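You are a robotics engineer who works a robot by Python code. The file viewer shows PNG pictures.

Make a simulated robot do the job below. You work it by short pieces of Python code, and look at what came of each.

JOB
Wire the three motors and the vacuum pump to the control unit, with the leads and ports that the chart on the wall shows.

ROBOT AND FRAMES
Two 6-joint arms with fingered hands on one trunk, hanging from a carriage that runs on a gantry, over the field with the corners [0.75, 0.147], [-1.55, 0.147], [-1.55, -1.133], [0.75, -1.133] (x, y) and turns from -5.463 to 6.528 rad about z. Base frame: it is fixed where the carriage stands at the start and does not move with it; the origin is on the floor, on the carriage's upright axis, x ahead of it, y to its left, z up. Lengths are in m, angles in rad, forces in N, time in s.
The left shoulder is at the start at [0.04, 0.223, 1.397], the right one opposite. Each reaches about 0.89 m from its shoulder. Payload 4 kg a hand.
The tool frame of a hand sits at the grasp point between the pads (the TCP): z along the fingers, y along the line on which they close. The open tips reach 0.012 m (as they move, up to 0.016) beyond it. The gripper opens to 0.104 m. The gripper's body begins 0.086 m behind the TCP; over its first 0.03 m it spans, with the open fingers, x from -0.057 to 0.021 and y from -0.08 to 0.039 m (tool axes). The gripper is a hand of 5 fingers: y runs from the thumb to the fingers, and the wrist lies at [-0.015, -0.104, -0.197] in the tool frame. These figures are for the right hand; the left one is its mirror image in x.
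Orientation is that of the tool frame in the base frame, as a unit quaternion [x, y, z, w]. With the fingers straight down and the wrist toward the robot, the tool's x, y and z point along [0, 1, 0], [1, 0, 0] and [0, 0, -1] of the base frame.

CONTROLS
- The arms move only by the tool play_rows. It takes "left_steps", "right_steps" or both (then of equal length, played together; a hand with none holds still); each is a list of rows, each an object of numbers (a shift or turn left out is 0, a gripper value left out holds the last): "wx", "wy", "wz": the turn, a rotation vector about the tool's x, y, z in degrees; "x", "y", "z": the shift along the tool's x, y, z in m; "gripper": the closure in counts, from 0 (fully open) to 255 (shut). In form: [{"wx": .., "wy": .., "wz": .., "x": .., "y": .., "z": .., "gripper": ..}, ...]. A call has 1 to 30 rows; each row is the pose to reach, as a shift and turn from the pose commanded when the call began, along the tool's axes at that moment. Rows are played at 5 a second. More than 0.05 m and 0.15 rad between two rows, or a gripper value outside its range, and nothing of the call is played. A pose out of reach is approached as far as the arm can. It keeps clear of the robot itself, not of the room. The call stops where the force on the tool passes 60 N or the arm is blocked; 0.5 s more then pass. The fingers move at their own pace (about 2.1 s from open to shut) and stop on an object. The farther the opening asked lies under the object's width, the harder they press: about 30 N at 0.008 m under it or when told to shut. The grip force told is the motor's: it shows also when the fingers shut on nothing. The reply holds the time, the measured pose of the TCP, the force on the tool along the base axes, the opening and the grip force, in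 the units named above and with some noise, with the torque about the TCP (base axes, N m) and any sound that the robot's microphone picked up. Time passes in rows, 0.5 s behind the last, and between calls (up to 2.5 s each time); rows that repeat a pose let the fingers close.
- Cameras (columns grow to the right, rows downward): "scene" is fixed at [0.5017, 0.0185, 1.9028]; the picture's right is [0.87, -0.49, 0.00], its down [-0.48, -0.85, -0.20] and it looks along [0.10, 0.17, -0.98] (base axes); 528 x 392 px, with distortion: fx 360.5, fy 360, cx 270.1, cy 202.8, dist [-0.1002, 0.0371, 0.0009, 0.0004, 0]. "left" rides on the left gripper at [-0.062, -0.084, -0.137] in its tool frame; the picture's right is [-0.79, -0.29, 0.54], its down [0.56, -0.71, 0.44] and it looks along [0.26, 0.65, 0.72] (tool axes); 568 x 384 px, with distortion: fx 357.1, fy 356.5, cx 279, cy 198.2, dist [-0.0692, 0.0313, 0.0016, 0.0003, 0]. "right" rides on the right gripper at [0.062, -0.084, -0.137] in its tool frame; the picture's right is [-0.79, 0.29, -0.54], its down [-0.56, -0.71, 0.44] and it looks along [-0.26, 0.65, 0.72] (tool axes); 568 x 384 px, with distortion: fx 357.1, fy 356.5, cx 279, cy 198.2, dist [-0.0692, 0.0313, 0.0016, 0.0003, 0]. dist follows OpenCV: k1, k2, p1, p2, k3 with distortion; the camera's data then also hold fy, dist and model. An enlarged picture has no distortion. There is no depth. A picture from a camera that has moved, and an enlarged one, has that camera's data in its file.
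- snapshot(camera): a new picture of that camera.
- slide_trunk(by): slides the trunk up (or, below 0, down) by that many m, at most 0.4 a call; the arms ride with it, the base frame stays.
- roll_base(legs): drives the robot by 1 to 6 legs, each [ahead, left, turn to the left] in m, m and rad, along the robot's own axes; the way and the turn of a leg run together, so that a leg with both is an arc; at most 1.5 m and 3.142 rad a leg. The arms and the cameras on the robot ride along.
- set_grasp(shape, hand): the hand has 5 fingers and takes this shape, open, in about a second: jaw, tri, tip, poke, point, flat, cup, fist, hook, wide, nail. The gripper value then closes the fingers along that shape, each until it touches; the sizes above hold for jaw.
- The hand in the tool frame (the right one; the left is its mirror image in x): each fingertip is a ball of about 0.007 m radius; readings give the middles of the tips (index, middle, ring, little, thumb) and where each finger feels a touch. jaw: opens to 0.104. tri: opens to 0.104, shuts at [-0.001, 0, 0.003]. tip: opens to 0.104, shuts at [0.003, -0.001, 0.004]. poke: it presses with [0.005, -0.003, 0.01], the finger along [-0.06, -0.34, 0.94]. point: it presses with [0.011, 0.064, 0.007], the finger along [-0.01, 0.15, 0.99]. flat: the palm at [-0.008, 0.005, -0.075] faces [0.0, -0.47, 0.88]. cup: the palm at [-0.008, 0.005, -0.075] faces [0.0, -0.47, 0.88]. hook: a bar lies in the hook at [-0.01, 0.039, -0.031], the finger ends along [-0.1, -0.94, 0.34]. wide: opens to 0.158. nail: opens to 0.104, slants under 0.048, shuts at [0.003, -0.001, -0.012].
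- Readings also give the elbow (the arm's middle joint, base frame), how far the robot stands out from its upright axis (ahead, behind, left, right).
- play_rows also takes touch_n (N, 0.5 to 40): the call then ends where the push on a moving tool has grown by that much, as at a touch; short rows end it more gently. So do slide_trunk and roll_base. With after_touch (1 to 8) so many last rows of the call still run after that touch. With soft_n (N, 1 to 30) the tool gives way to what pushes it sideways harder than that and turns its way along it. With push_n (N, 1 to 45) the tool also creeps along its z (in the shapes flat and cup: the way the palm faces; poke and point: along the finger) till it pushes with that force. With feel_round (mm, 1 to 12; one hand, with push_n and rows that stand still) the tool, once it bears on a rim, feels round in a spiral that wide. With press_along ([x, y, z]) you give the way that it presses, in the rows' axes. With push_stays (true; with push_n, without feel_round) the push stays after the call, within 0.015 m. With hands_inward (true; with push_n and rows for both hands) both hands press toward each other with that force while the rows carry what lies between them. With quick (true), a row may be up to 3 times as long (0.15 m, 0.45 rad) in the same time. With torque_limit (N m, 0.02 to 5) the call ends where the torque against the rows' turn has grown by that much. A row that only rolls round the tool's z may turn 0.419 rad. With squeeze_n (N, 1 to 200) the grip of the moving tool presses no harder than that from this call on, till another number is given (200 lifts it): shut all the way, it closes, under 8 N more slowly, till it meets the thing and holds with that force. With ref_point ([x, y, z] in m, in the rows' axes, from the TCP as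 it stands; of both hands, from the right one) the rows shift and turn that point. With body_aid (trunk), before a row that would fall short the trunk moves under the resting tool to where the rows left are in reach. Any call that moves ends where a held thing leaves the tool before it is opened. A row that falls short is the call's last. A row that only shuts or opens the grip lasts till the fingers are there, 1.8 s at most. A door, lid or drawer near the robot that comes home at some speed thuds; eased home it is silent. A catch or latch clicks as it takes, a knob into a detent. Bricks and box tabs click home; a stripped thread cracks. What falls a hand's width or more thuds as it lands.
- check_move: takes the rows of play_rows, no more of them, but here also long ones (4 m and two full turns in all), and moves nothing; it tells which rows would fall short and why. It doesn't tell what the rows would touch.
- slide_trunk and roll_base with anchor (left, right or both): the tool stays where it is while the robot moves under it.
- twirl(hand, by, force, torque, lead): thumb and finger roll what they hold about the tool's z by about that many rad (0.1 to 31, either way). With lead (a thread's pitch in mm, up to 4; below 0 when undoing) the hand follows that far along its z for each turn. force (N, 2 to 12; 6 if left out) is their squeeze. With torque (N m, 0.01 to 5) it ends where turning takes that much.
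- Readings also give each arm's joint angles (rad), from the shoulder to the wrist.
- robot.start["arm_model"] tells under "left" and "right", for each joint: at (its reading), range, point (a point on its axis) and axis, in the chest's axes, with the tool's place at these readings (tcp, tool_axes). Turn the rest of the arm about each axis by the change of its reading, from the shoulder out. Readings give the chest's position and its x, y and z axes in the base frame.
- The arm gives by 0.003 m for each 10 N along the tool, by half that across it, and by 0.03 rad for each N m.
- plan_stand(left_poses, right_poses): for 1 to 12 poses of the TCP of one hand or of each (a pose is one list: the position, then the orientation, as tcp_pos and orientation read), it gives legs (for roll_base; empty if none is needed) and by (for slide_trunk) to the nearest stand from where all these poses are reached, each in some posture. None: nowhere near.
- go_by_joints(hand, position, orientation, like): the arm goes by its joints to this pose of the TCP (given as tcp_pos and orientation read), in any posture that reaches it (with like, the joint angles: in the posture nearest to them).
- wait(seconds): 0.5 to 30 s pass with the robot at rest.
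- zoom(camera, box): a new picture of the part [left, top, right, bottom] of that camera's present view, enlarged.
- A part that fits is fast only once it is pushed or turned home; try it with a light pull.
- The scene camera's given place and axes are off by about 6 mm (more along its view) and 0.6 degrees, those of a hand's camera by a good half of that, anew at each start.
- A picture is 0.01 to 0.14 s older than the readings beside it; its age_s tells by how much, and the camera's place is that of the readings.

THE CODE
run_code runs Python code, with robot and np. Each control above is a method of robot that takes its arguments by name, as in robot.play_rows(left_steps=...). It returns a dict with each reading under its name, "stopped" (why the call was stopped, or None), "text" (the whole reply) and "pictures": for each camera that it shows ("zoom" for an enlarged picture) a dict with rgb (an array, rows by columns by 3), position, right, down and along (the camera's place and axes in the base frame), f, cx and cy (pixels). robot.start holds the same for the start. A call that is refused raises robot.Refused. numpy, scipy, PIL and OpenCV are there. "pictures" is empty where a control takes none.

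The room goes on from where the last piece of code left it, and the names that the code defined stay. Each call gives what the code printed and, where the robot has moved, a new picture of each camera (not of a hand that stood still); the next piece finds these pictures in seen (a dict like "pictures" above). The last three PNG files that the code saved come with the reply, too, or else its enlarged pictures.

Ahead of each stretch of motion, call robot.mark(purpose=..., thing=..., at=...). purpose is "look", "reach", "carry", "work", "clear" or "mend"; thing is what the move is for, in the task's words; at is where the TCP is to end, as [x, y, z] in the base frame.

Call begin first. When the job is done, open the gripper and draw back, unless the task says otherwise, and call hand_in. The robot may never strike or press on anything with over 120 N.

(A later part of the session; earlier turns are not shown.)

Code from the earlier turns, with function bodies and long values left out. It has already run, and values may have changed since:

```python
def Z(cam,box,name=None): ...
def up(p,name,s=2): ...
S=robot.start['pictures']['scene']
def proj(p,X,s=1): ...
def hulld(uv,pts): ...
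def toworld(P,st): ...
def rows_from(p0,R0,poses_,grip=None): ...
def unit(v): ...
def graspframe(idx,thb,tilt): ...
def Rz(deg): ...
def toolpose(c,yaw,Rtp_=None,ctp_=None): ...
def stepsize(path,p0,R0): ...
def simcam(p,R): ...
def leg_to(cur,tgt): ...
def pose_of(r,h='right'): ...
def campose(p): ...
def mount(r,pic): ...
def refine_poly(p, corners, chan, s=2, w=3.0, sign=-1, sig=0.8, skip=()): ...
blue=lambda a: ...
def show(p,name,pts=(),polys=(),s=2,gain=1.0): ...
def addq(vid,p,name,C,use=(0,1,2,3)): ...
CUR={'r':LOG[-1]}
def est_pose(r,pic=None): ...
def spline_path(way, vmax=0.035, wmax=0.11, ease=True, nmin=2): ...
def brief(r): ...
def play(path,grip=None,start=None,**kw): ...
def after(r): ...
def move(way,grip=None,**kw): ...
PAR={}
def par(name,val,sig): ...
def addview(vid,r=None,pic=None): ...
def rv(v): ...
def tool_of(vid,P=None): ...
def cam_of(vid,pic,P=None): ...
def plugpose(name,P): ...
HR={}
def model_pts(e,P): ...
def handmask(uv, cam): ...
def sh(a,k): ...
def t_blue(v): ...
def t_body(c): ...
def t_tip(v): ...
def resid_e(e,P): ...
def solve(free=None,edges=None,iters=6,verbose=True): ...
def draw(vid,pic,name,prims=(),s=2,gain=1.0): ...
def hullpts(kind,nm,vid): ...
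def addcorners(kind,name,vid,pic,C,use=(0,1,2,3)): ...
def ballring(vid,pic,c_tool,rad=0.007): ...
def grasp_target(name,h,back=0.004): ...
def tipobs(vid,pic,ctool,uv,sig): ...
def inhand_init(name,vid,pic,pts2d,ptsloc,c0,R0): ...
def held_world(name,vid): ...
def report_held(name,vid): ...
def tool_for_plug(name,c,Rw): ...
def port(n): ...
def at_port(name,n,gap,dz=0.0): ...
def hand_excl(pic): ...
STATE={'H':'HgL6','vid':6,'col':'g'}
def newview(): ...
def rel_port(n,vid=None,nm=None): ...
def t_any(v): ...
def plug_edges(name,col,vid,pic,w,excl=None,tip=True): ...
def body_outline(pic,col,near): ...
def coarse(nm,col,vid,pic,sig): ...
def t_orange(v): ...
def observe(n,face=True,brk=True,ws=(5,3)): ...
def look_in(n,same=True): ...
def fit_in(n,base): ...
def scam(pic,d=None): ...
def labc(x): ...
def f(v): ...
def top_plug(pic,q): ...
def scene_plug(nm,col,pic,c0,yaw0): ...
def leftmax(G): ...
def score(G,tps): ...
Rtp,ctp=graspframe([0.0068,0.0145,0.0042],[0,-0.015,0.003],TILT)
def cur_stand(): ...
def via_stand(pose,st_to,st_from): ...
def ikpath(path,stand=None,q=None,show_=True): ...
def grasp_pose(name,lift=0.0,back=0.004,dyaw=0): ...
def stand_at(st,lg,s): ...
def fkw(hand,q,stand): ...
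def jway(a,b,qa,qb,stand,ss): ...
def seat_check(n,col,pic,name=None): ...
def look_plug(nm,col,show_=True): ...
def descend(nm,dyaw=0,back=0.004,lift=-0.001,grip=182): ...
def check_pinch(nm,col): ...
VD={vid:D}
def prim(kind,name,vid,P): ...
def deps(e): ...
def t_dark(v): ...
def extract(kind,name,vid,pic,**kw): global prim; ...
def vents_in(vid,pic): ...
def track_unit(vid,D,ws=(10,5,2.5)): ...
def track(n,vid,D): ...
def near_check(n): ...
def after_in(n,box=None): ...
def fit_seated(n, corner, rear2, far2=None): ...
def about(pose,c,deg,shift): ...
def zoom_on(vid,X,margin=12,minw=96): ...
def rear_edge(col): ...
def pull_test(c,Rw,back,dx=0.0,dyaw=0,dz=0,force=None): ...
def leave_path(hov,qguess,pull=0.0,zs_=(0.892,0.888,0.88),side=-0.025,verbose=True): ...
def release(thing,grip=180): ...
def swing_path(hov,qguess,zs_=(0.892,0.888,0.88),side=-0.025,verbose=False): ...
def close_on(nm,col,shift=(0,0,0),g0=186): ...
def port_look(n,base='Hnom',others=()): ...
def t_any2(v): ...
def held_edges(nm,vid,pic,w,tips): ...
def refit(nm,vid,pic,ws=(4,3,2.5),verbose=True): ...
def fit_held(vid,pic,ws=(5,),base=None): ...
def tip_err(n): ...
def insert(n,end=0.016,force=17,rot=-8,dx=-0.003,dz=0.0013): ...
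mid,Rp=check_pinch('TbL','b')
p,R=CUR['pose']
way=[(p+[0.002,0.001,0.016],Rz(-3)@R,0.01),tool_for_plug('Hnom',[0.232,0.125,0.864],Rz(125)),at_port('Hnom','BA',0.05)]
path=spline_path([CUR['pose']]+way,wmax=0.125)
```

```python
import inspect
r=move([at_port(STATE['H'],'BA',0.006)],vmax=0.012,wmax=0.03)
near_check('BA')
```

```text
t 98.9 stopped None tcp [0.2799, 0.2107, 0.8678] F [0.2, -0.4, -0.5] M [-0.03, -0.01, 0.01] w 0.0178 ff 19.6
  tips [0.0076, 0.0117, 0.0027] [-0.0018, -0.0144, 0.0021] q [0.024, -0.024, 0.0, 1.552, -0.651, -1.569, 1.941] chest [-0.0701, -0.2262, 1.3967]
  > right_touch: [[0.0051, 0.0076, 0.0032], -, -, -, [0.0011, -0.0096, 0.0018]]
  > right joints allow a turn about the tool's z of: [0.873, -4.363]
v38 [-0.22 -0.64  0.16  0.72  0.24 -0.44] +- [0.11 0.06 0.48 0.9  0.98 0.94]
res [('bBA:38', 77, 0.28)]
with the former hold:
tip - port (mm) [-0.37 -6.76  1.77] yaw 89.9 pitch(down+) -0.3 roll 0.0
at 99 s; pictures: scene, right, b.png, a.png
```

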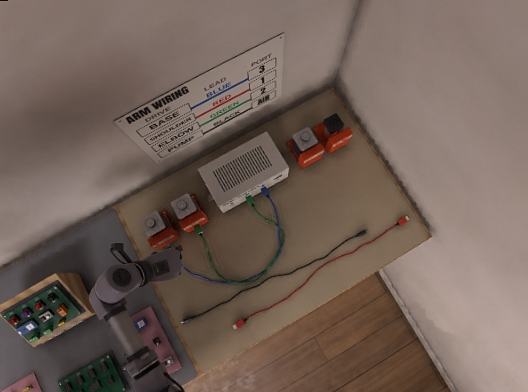

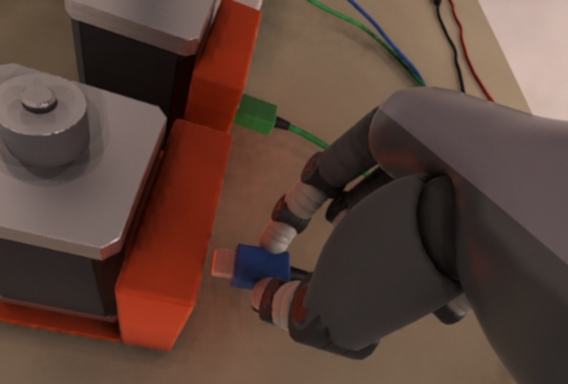

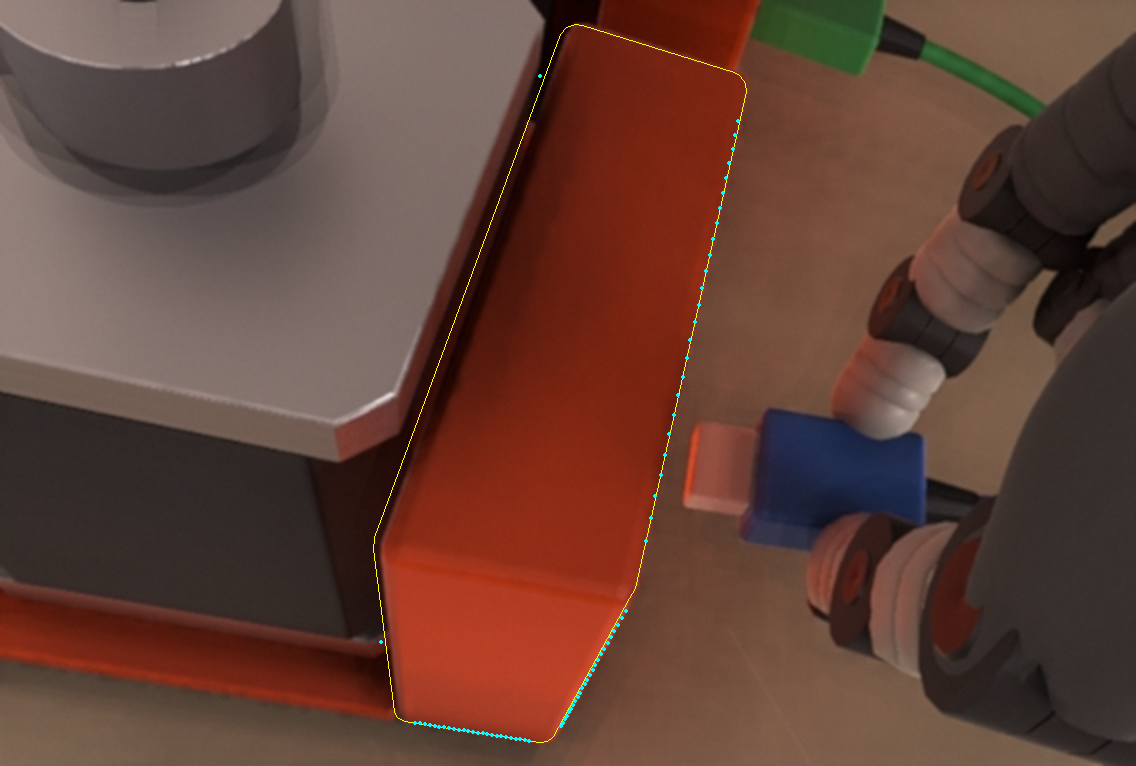

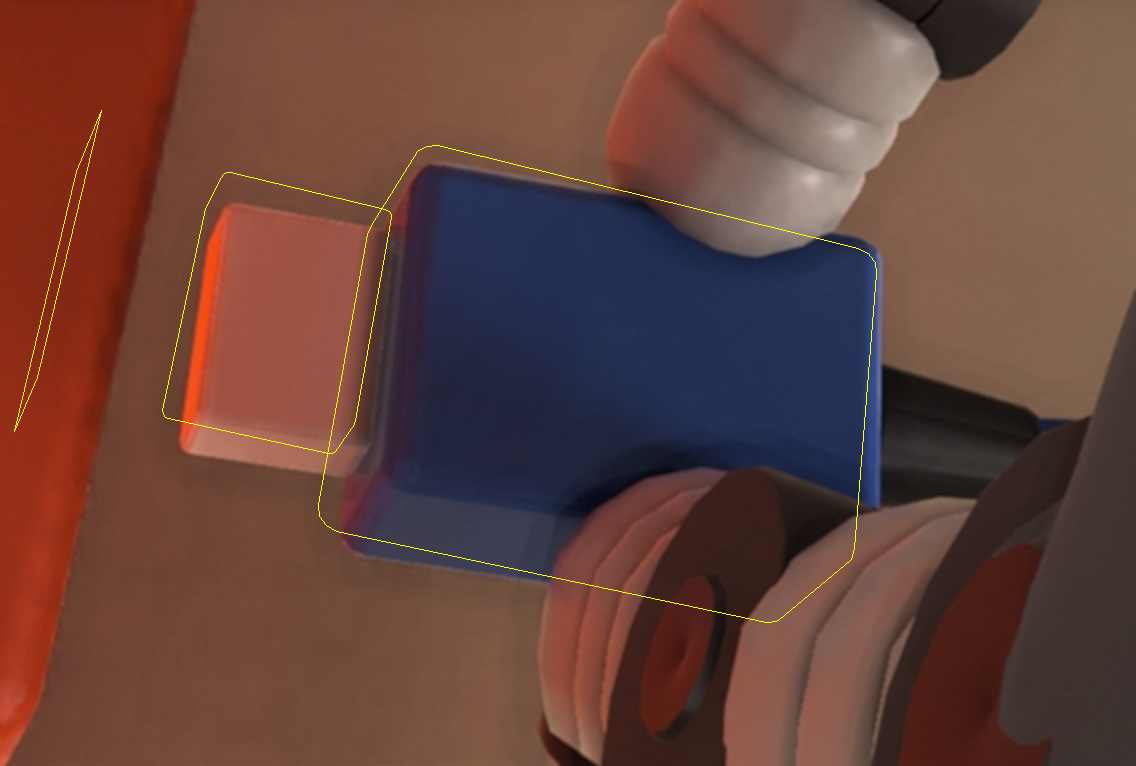

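```python
vid=STATE['vid']; print(vid, list(VD)[-1])
vid=38; D=VD[38]
nm=fit_held(vid,D['g'],base='Hb37'); draw(vid,D['g'],'a.png'); report_held(nm,vid); rel_port('BA'); print(PAR[nm])
```

```text
38 38
plug centre [0.2806 0.2171 0.8614] yaw,pitch(down+),roll [94.86 -3.77 -0.51] tip [0.2787 0.239  0.8629]
 tips in plug frame [array([-0.0032, -0.0123,  0.0055]), array([-0.0037,  0.0155,  0.0057])] touch [array([-0.0041, -0.0076,  0.0048]), array([-0.0025,  0.01  ,  0.0063])]
tip - port (mm) [-2.04 -8.13  2.1 ] yaw 94.9 pitch(down+) -3.8 roll -0.5
[ 0.0058 -0.0007  0.0085 -0.0065 -0.0614  0.0858]
at 99 s; pictures: a.png
```

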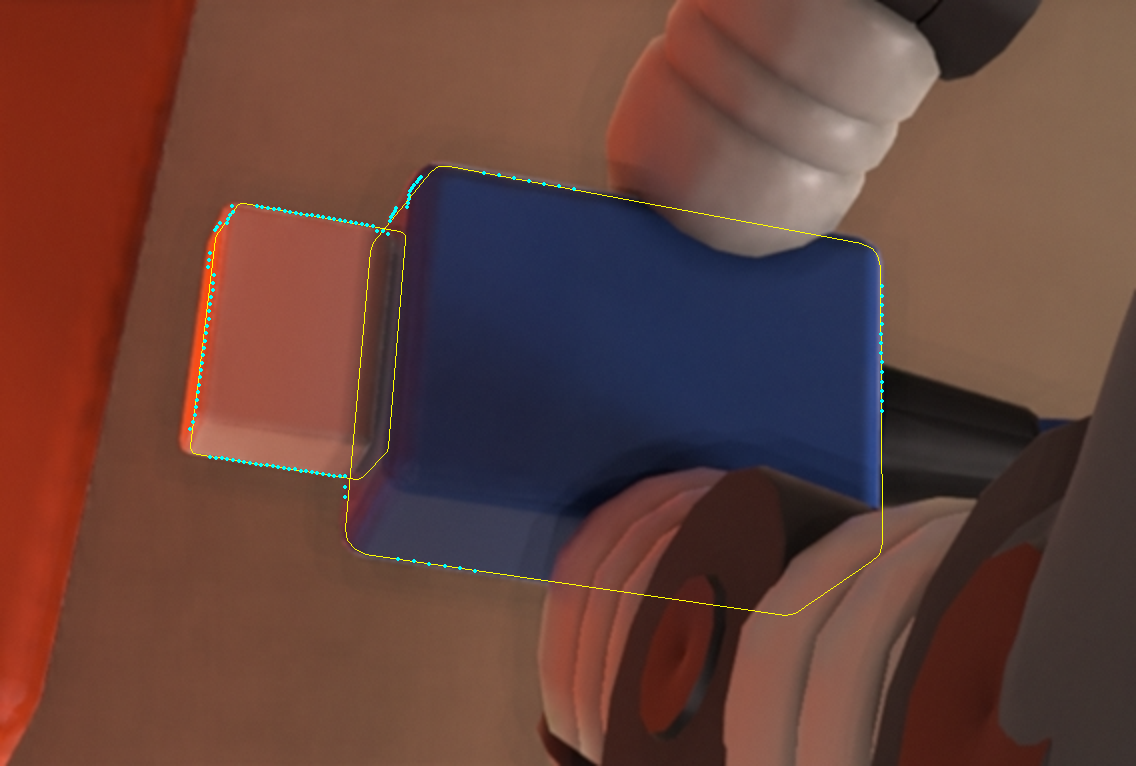

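```python
def t_out(v):
    bg=v[:,-6:].mean(1,keepdims=True); d=np.linalg.norm(v-bg,axis=2)
    return -np.gradient(d,axis=1)/0.2
def held_edges(nm,vid,pic,w,tips):
    cam=cam_of(vid,pic); c,Rh=plugpose(nm,PAR); ti=Rh.T@(np.array(tips[0])-c); tt=Rh.T@(np.array(tips[4])-c)
    e=extract('body',nm,vid,pic,w=w,test=t_any2,gmin=1.0)
    L=e['c']*PAR['body']/2
    bad=((L[:,1]<-0.007)&(np.abs(L[:,0]-ti[0])<0.0085)&(L[:,0]>-0.0125))|((L[:,1]>0.001)&(L[:,0]<tt[0]+0.010))
    bad|=hulld(proj(cam,hullpts('tip',nm,vid)),e['pt'])<3
    for k in('c','s','pt','n'): e[k]=e[k][~bad]
    extract('tip',nm,vid,pic,w=w,test=t_out if CUR.get('tout') else t_any2,gmin=1.5)
CUR['tout']=True
refit(nm,38,D['g'],ws=(8,6,4,3)); draw(38,D['g'],'a.png'); report_held(nm,38); rel_port('BA')
```

```text
Hb38 [  6.23  -1.24   7.78 -11.48  12.59  54.02] +- [ 0.04  0.07  0.13 11.78  9.38  4.05]
res [('bHb38:38', 43, 0.21), ('tHb38:38', 83, 0.19)]
plug centre [0.2802 0.2175 0.8622] yaw,pitch(down+),roll [93.02  0.47 -0.62] tip [0.279  0.2395 0.8621]
 tips in plug frame [array([-0.0036, -0.0128,  0.0044]), array([-0.005 ,  0.015 ,  0.0046])] touch [array([-0.0047, -0.0081,  0.0036]), array([-0.0038,  0.0095,  0.0052])]
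tip - port (mm) [-1.74 -7.61  1.32] yaw 93.0 pitch(down+) 0.5 roll -0.6
at 99 s; pictures: a.png
```

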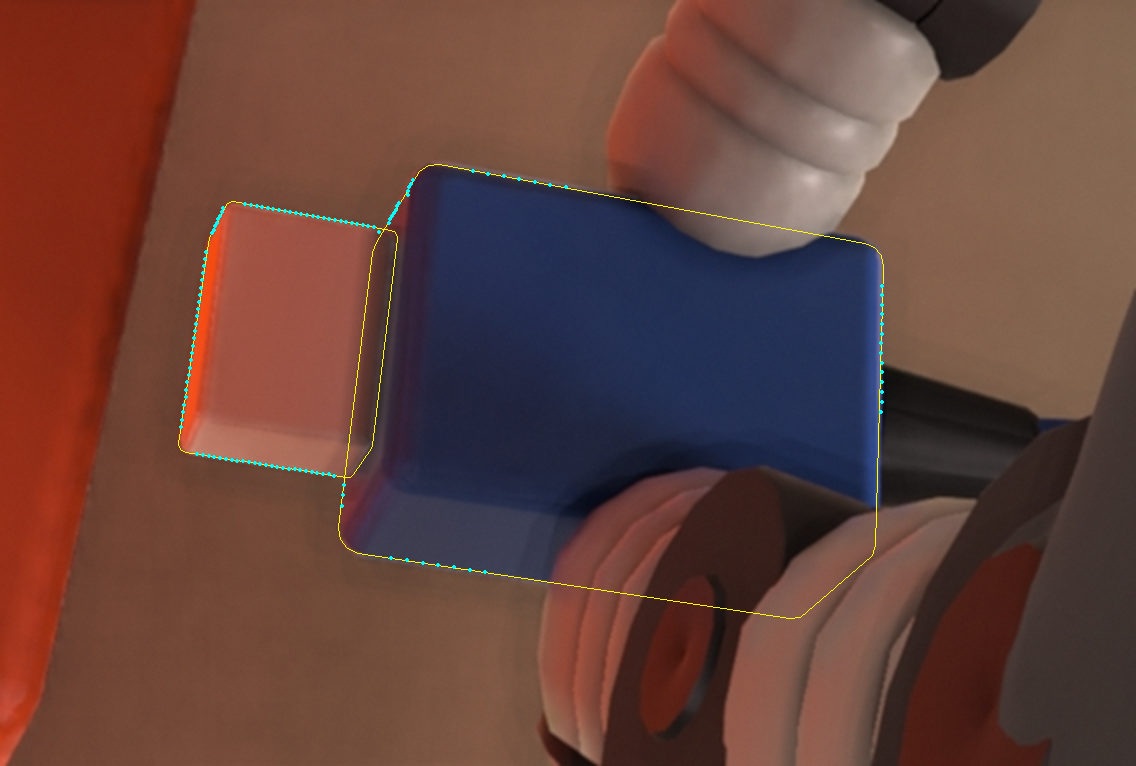

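```python
def near_check2(n):
    old=STATE['H']; vid=newview(); D={}; CUR['D']=D; VD[vid]=D
    D['g']=Z('right',[195,225,315,310]); track(n,vid,D); CUR['pose']=tool_of(vid)
    print('with the former hold:'); rel_port(n)
    draw(vid,D['g'],'c.png',[('body',old),('tip',old),('frame',n)])
    return vid,D
r=move([at_port(STATE['H'],'BA',0.002)],vmax=0.003,wmax=0.03)
near_check('BA')
```

```text
t 100.0 stopped None tcp [0.2798, 0.2155, 0.8667] F [-0.1, 0.6, -0.6] M [0.05, 0.0, 0.04] w 0.0177 ff 19.6
  tips [0.0076, 0.0117, 0.0027] [-0.0018, -0.0144, 0.0021] q [0.052, -0.023, 0.0, 1.517, -0.642, -1.587, 1.988] chest [-0.0701, -0.2263, 1.3967]
  > right_touch: [[0.0051, 0.0074, 0.0037], -, -, -, [0.001, -0.009, 0.0023]]
  > right joints allow a turn about the tool's z of: [0.873, -4.363]
v39 [ 0.25 -0.47  0.23  0.63  0.31 -0.49] +- [0.11 0.08 0.45 0.92 0.97 0.93]
res [('bBA:39', 82, 0.3)]
with the former hold:
tip - port (mm) [-0.57 -2.01  0.19] yaw 90.2 pitch(down+) 0.1 roll -0.1
at 100 s; pictures: scene, right, b.png, a.png
```

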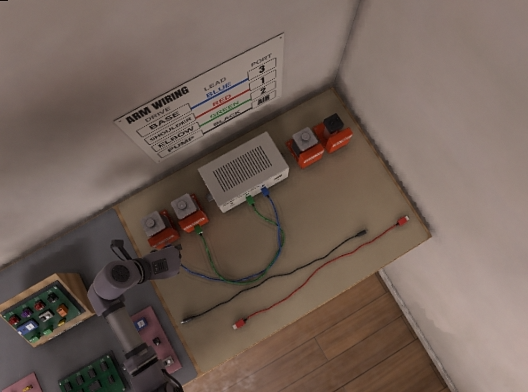

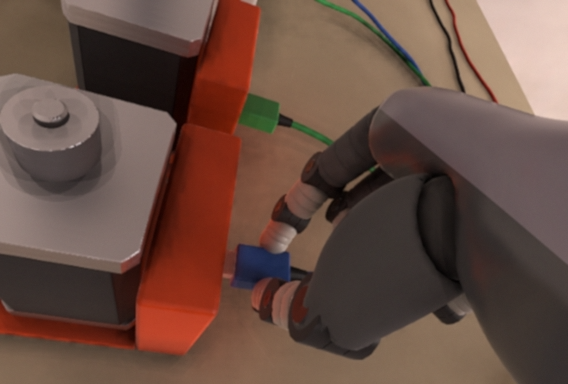

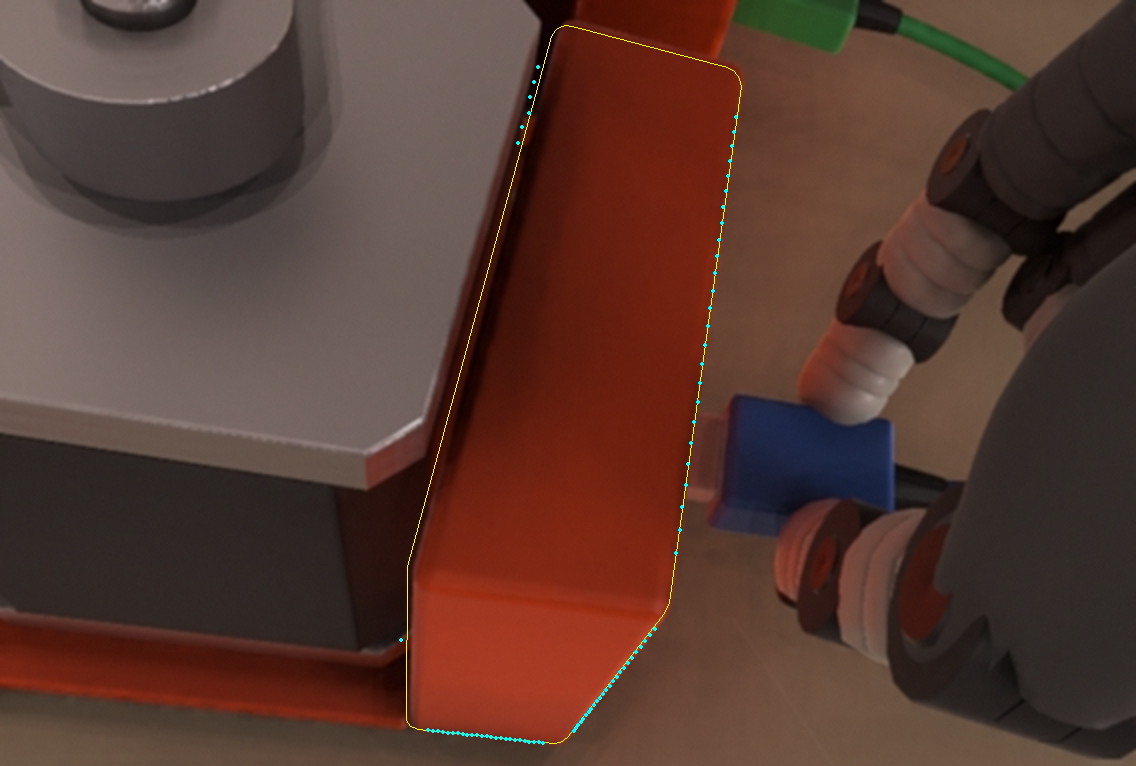

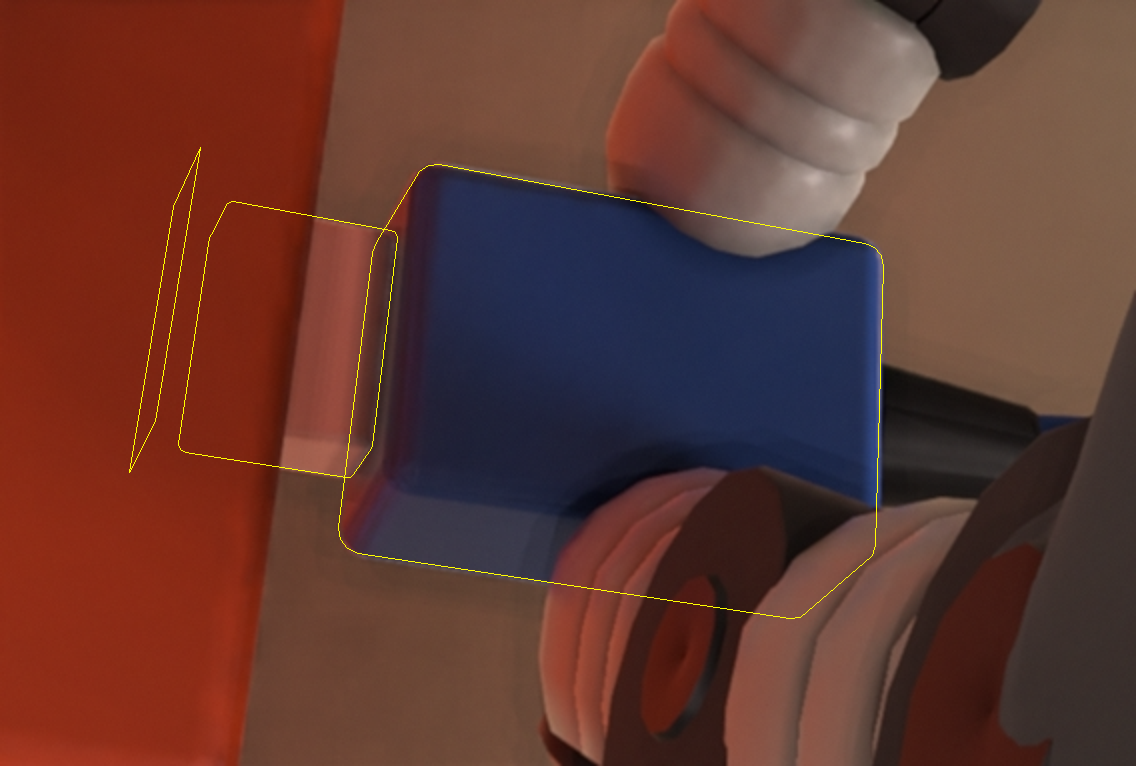

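```python
robot.mark(purpose="work",thing="blue lead's plug into the BASE motor's port",at=at_port(STATE['H'],'BA',-0.009)[0].round(3).tolist())
r=insert('BA',end=0.016,force=17,rot=-5,dx=-0.0024,dz=0.001)
print(r['text'][-600:])
after_in('BA')
```

```text
t 102.7 stopped None tcp [0.2784, 0.2279, 0.8664] F [0.4, -10.2, 1.7] M [-0.04, -0.02, -0.04] w 0.0174 ff 19.7
  tips [0.0069, 0.0134, 0.0032] [-0.0021, -0.0128, 0.001] q [0.127, -0.026, 0.0, 1.433, -0.642, -1.642, 2.068] chest [-0.0697, -0.225, 1.3966]
  > right_touch: [[0.0046, 0.0086, 0.0031], -, -, -, [0.0002, -0.0075, 0.0023]]
  > right joints allow a turn about the tool's z of: [0.873, -4.538]
  > heard: snap
 -0.0042, -0.0661], [-0.0425, -0.0067, -0.0704], [-0.0021, -0.0128, 0.001]]
right_touch: [[0.0046, 0.0086, 0.0031], -, -, -, [0.0002, -0.0075, 0.0023]]
right_joint angles: [0.127, -0.026, 0.0, 1.433, -0.642, -1.642, 2.068]
right_elbow: [0.1378, -0.0996, 1.0585]
right joints allow a turn about the tool's z of: [0.873, -4.538]
trunk travel left (down, up): [-0.65, 0.15]
robot x, y, heading: [-0.0694, -0.2203, 1.619]
stands out: [0.516, 0.17, 0.29, 0.415]
chest position: [-0.0697, -0.225, 1.3966]
chest axes: [[-0.0515, 0.9987, -0.0014], [-0.9987, -0.0515, 0.0], [-0.0001, 0.0013, 1.0]]
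heard: snap
v40 [ 0.59 -0.18  0.5   0.28  0.42 -0.36] +- [0.08 0.09 0.19 0.93 0.9  0.97]
res [('bBA:40', 77, 0.29)]
tip - port (mm) [ 1.75 10.42 -0.04] yaw 84.8 pitch(down+) 0.5 roll -0.2
at 103 s; pictures: scene, right, a.png, b.png
```

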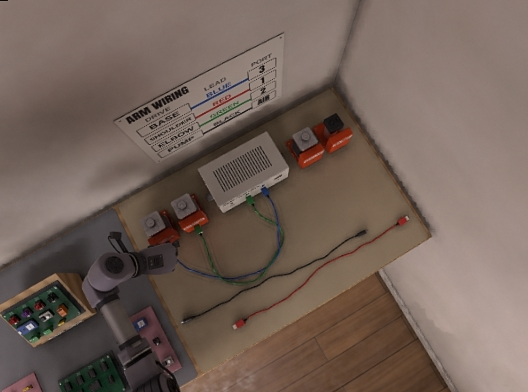

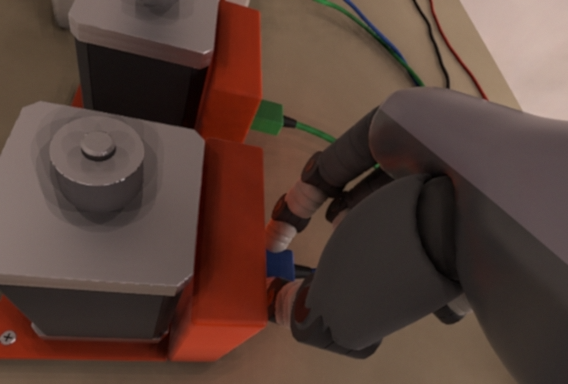

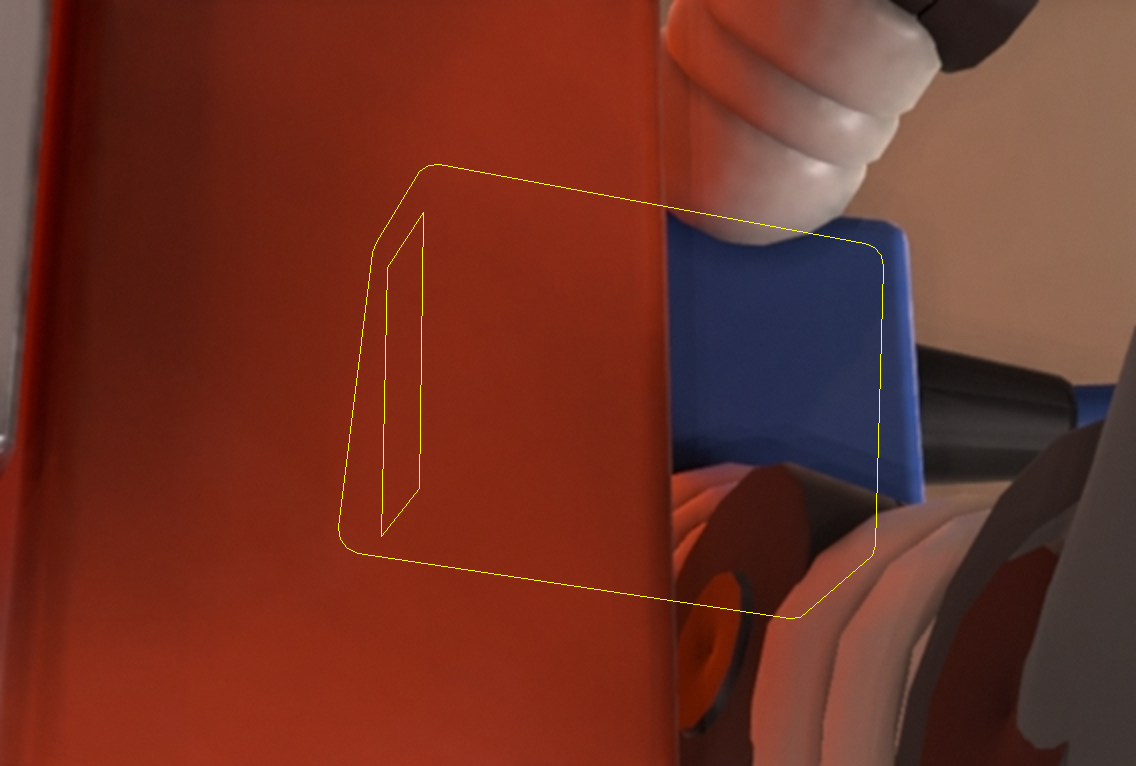

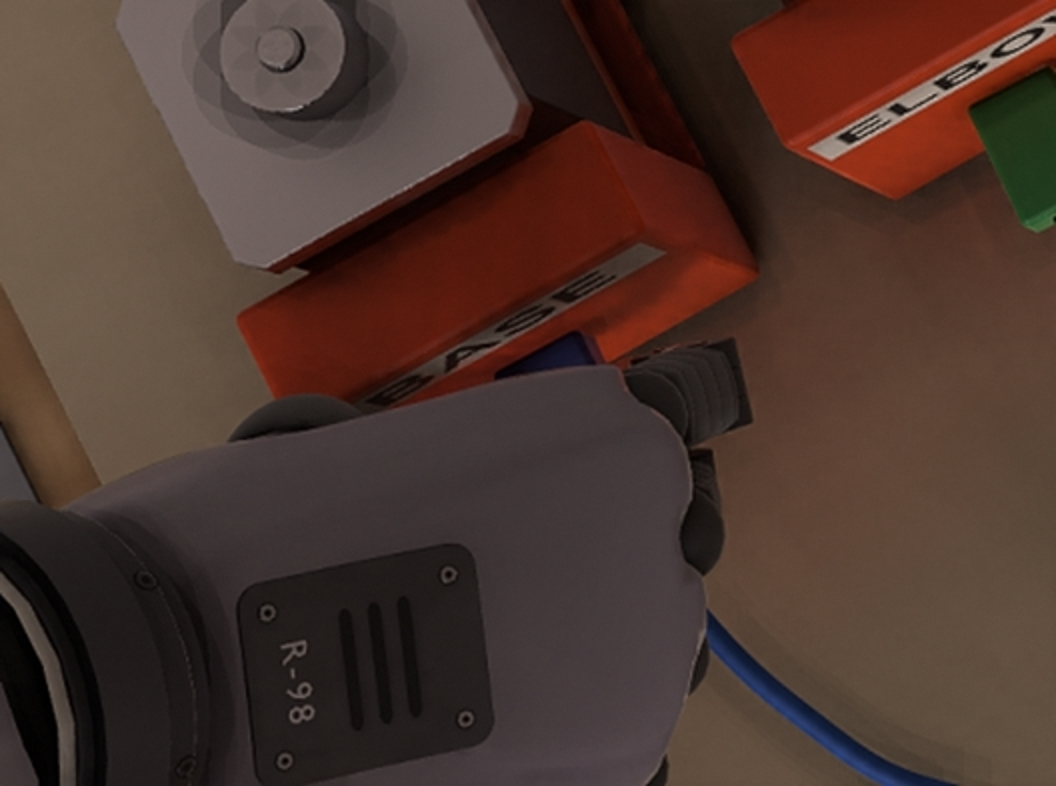

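```python
a,b=rear_edge('b'); print(a,b)
c,Rw=fit_seated('BA',a,b)
```

```text
(np.float64(904.0331158723318), np.float64(226.0)) (np.float64(923.9665287366782), np.float64(446.0))
depth 8.0 mm yaw 0.9 pitch -1.7 [ 0.4 -0.2 -0.2 -0.6] centre-port [  0.275  -14.0246  -0.5317]
at 103 s; pictures: none, as the robot has not moved
```

```python
r=pull_test(c,Rw,0.0095,dx=0.001,dyaw=4)
after_in('BA'); a,b=rear_edge('b'); c,Rw=fit_seated('BA',a,b)
```

```text
t 104.2 stopped None tcp [0.279, 0.2251, 0.8672] F [0.0, 1.7, -3.1] M [-0.05, -0.01, 0.13] w 0.0176 ff 19.6
  tips [0.0069, 0.0118, 0.0031] [0.0014, -0.0137, 0.0019] q [0.082, -0.024, 0.0, 1.484, -0.644, -1.593, 2.007] chest [-0.0708, -0.2249, 1.3964]
  > right_touch: [[0.0062, 0.0085, 0.0023], -, -, -, [0.0025, -0.0086, 0.0015]]
  > right joints allow a turn about the tool's z of: [0.873, -4.363]
v41 [ 0.34 -0.08  0.19  0.47  0.06 -0.11] +- [0.1  0.08 0.34 0.94 0.94 0.94]
res [('bBA:41', 109, 0.29)]
tip - port (mm) [-0.61  7.73  0.55] yaw 89.3 pitch(down+) -0.1 roll -0.2
depth 8.2 mm yaw 0.2 pitch -2.2 [ 0.4 -0.2 -0.3 -0.7] centre-port [  0.0691 -13.7834  -0.6811]
at 104 s; pictures: scene, right, a.png, b.png
```

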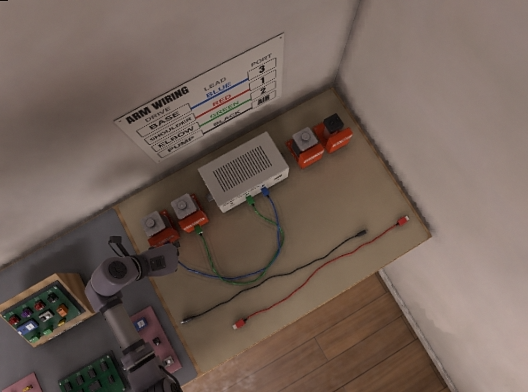

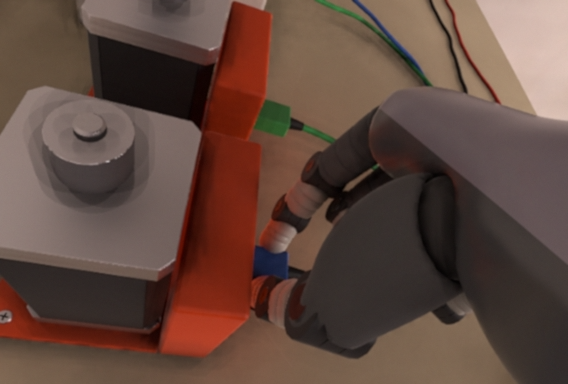

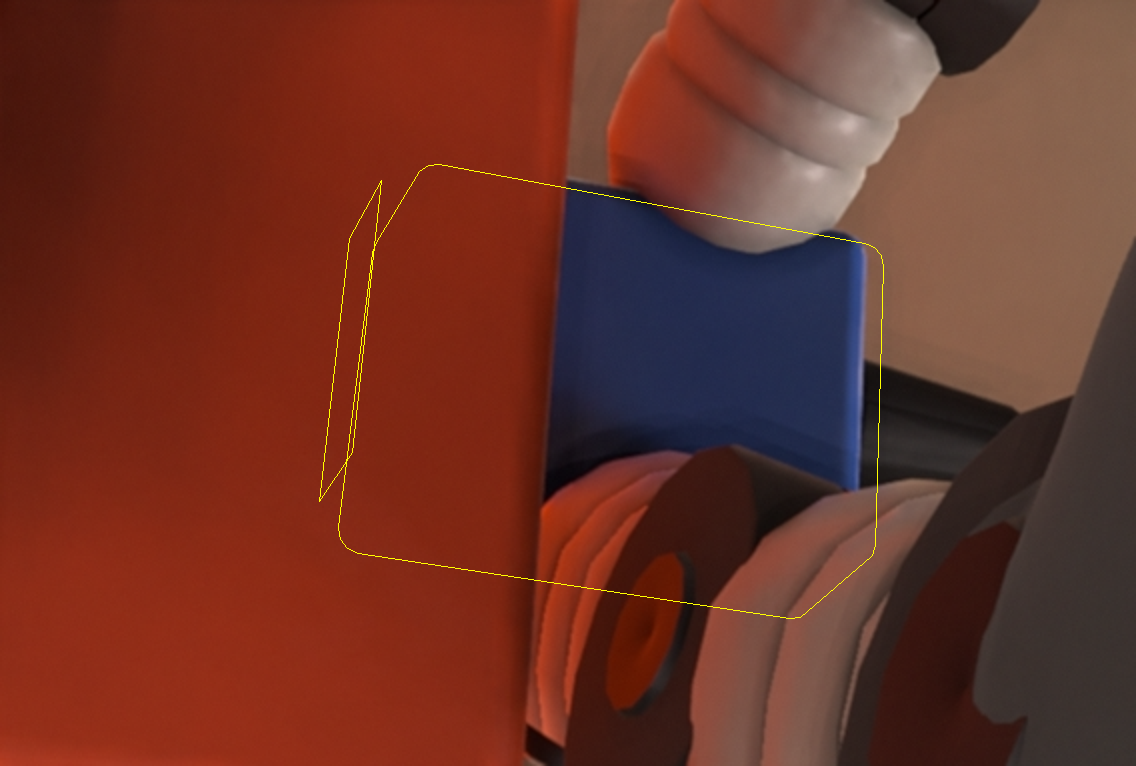

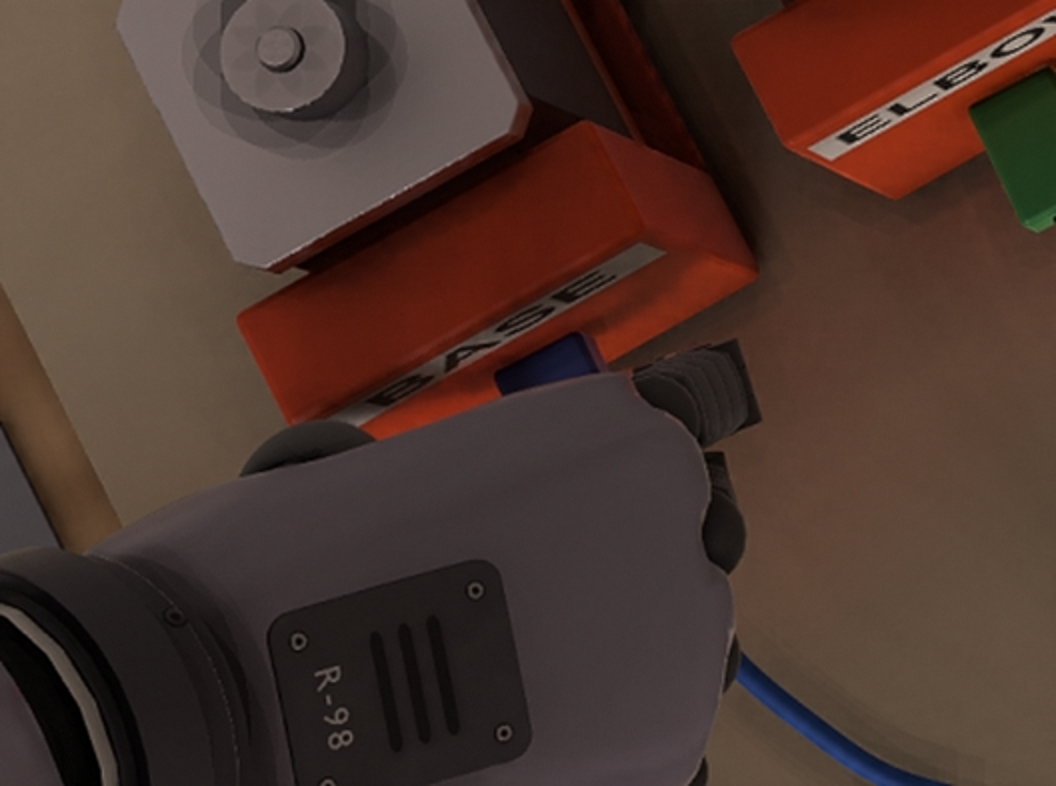

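```python
zk=Z('scene',[160,300,226,349]); up(zk,'a.png')
u,v=proj(scam(S),port('AIR'))[0]; za=Z('scene',[int(u-45),int(v-25),int(u+21),int(v+24)]); up(za,'b.png')
zw=Z('scene',[130,150,430,372]); up(zw,'c.png')
```

```text
at 104 s; pictures: a.png, b.png, c.png
```

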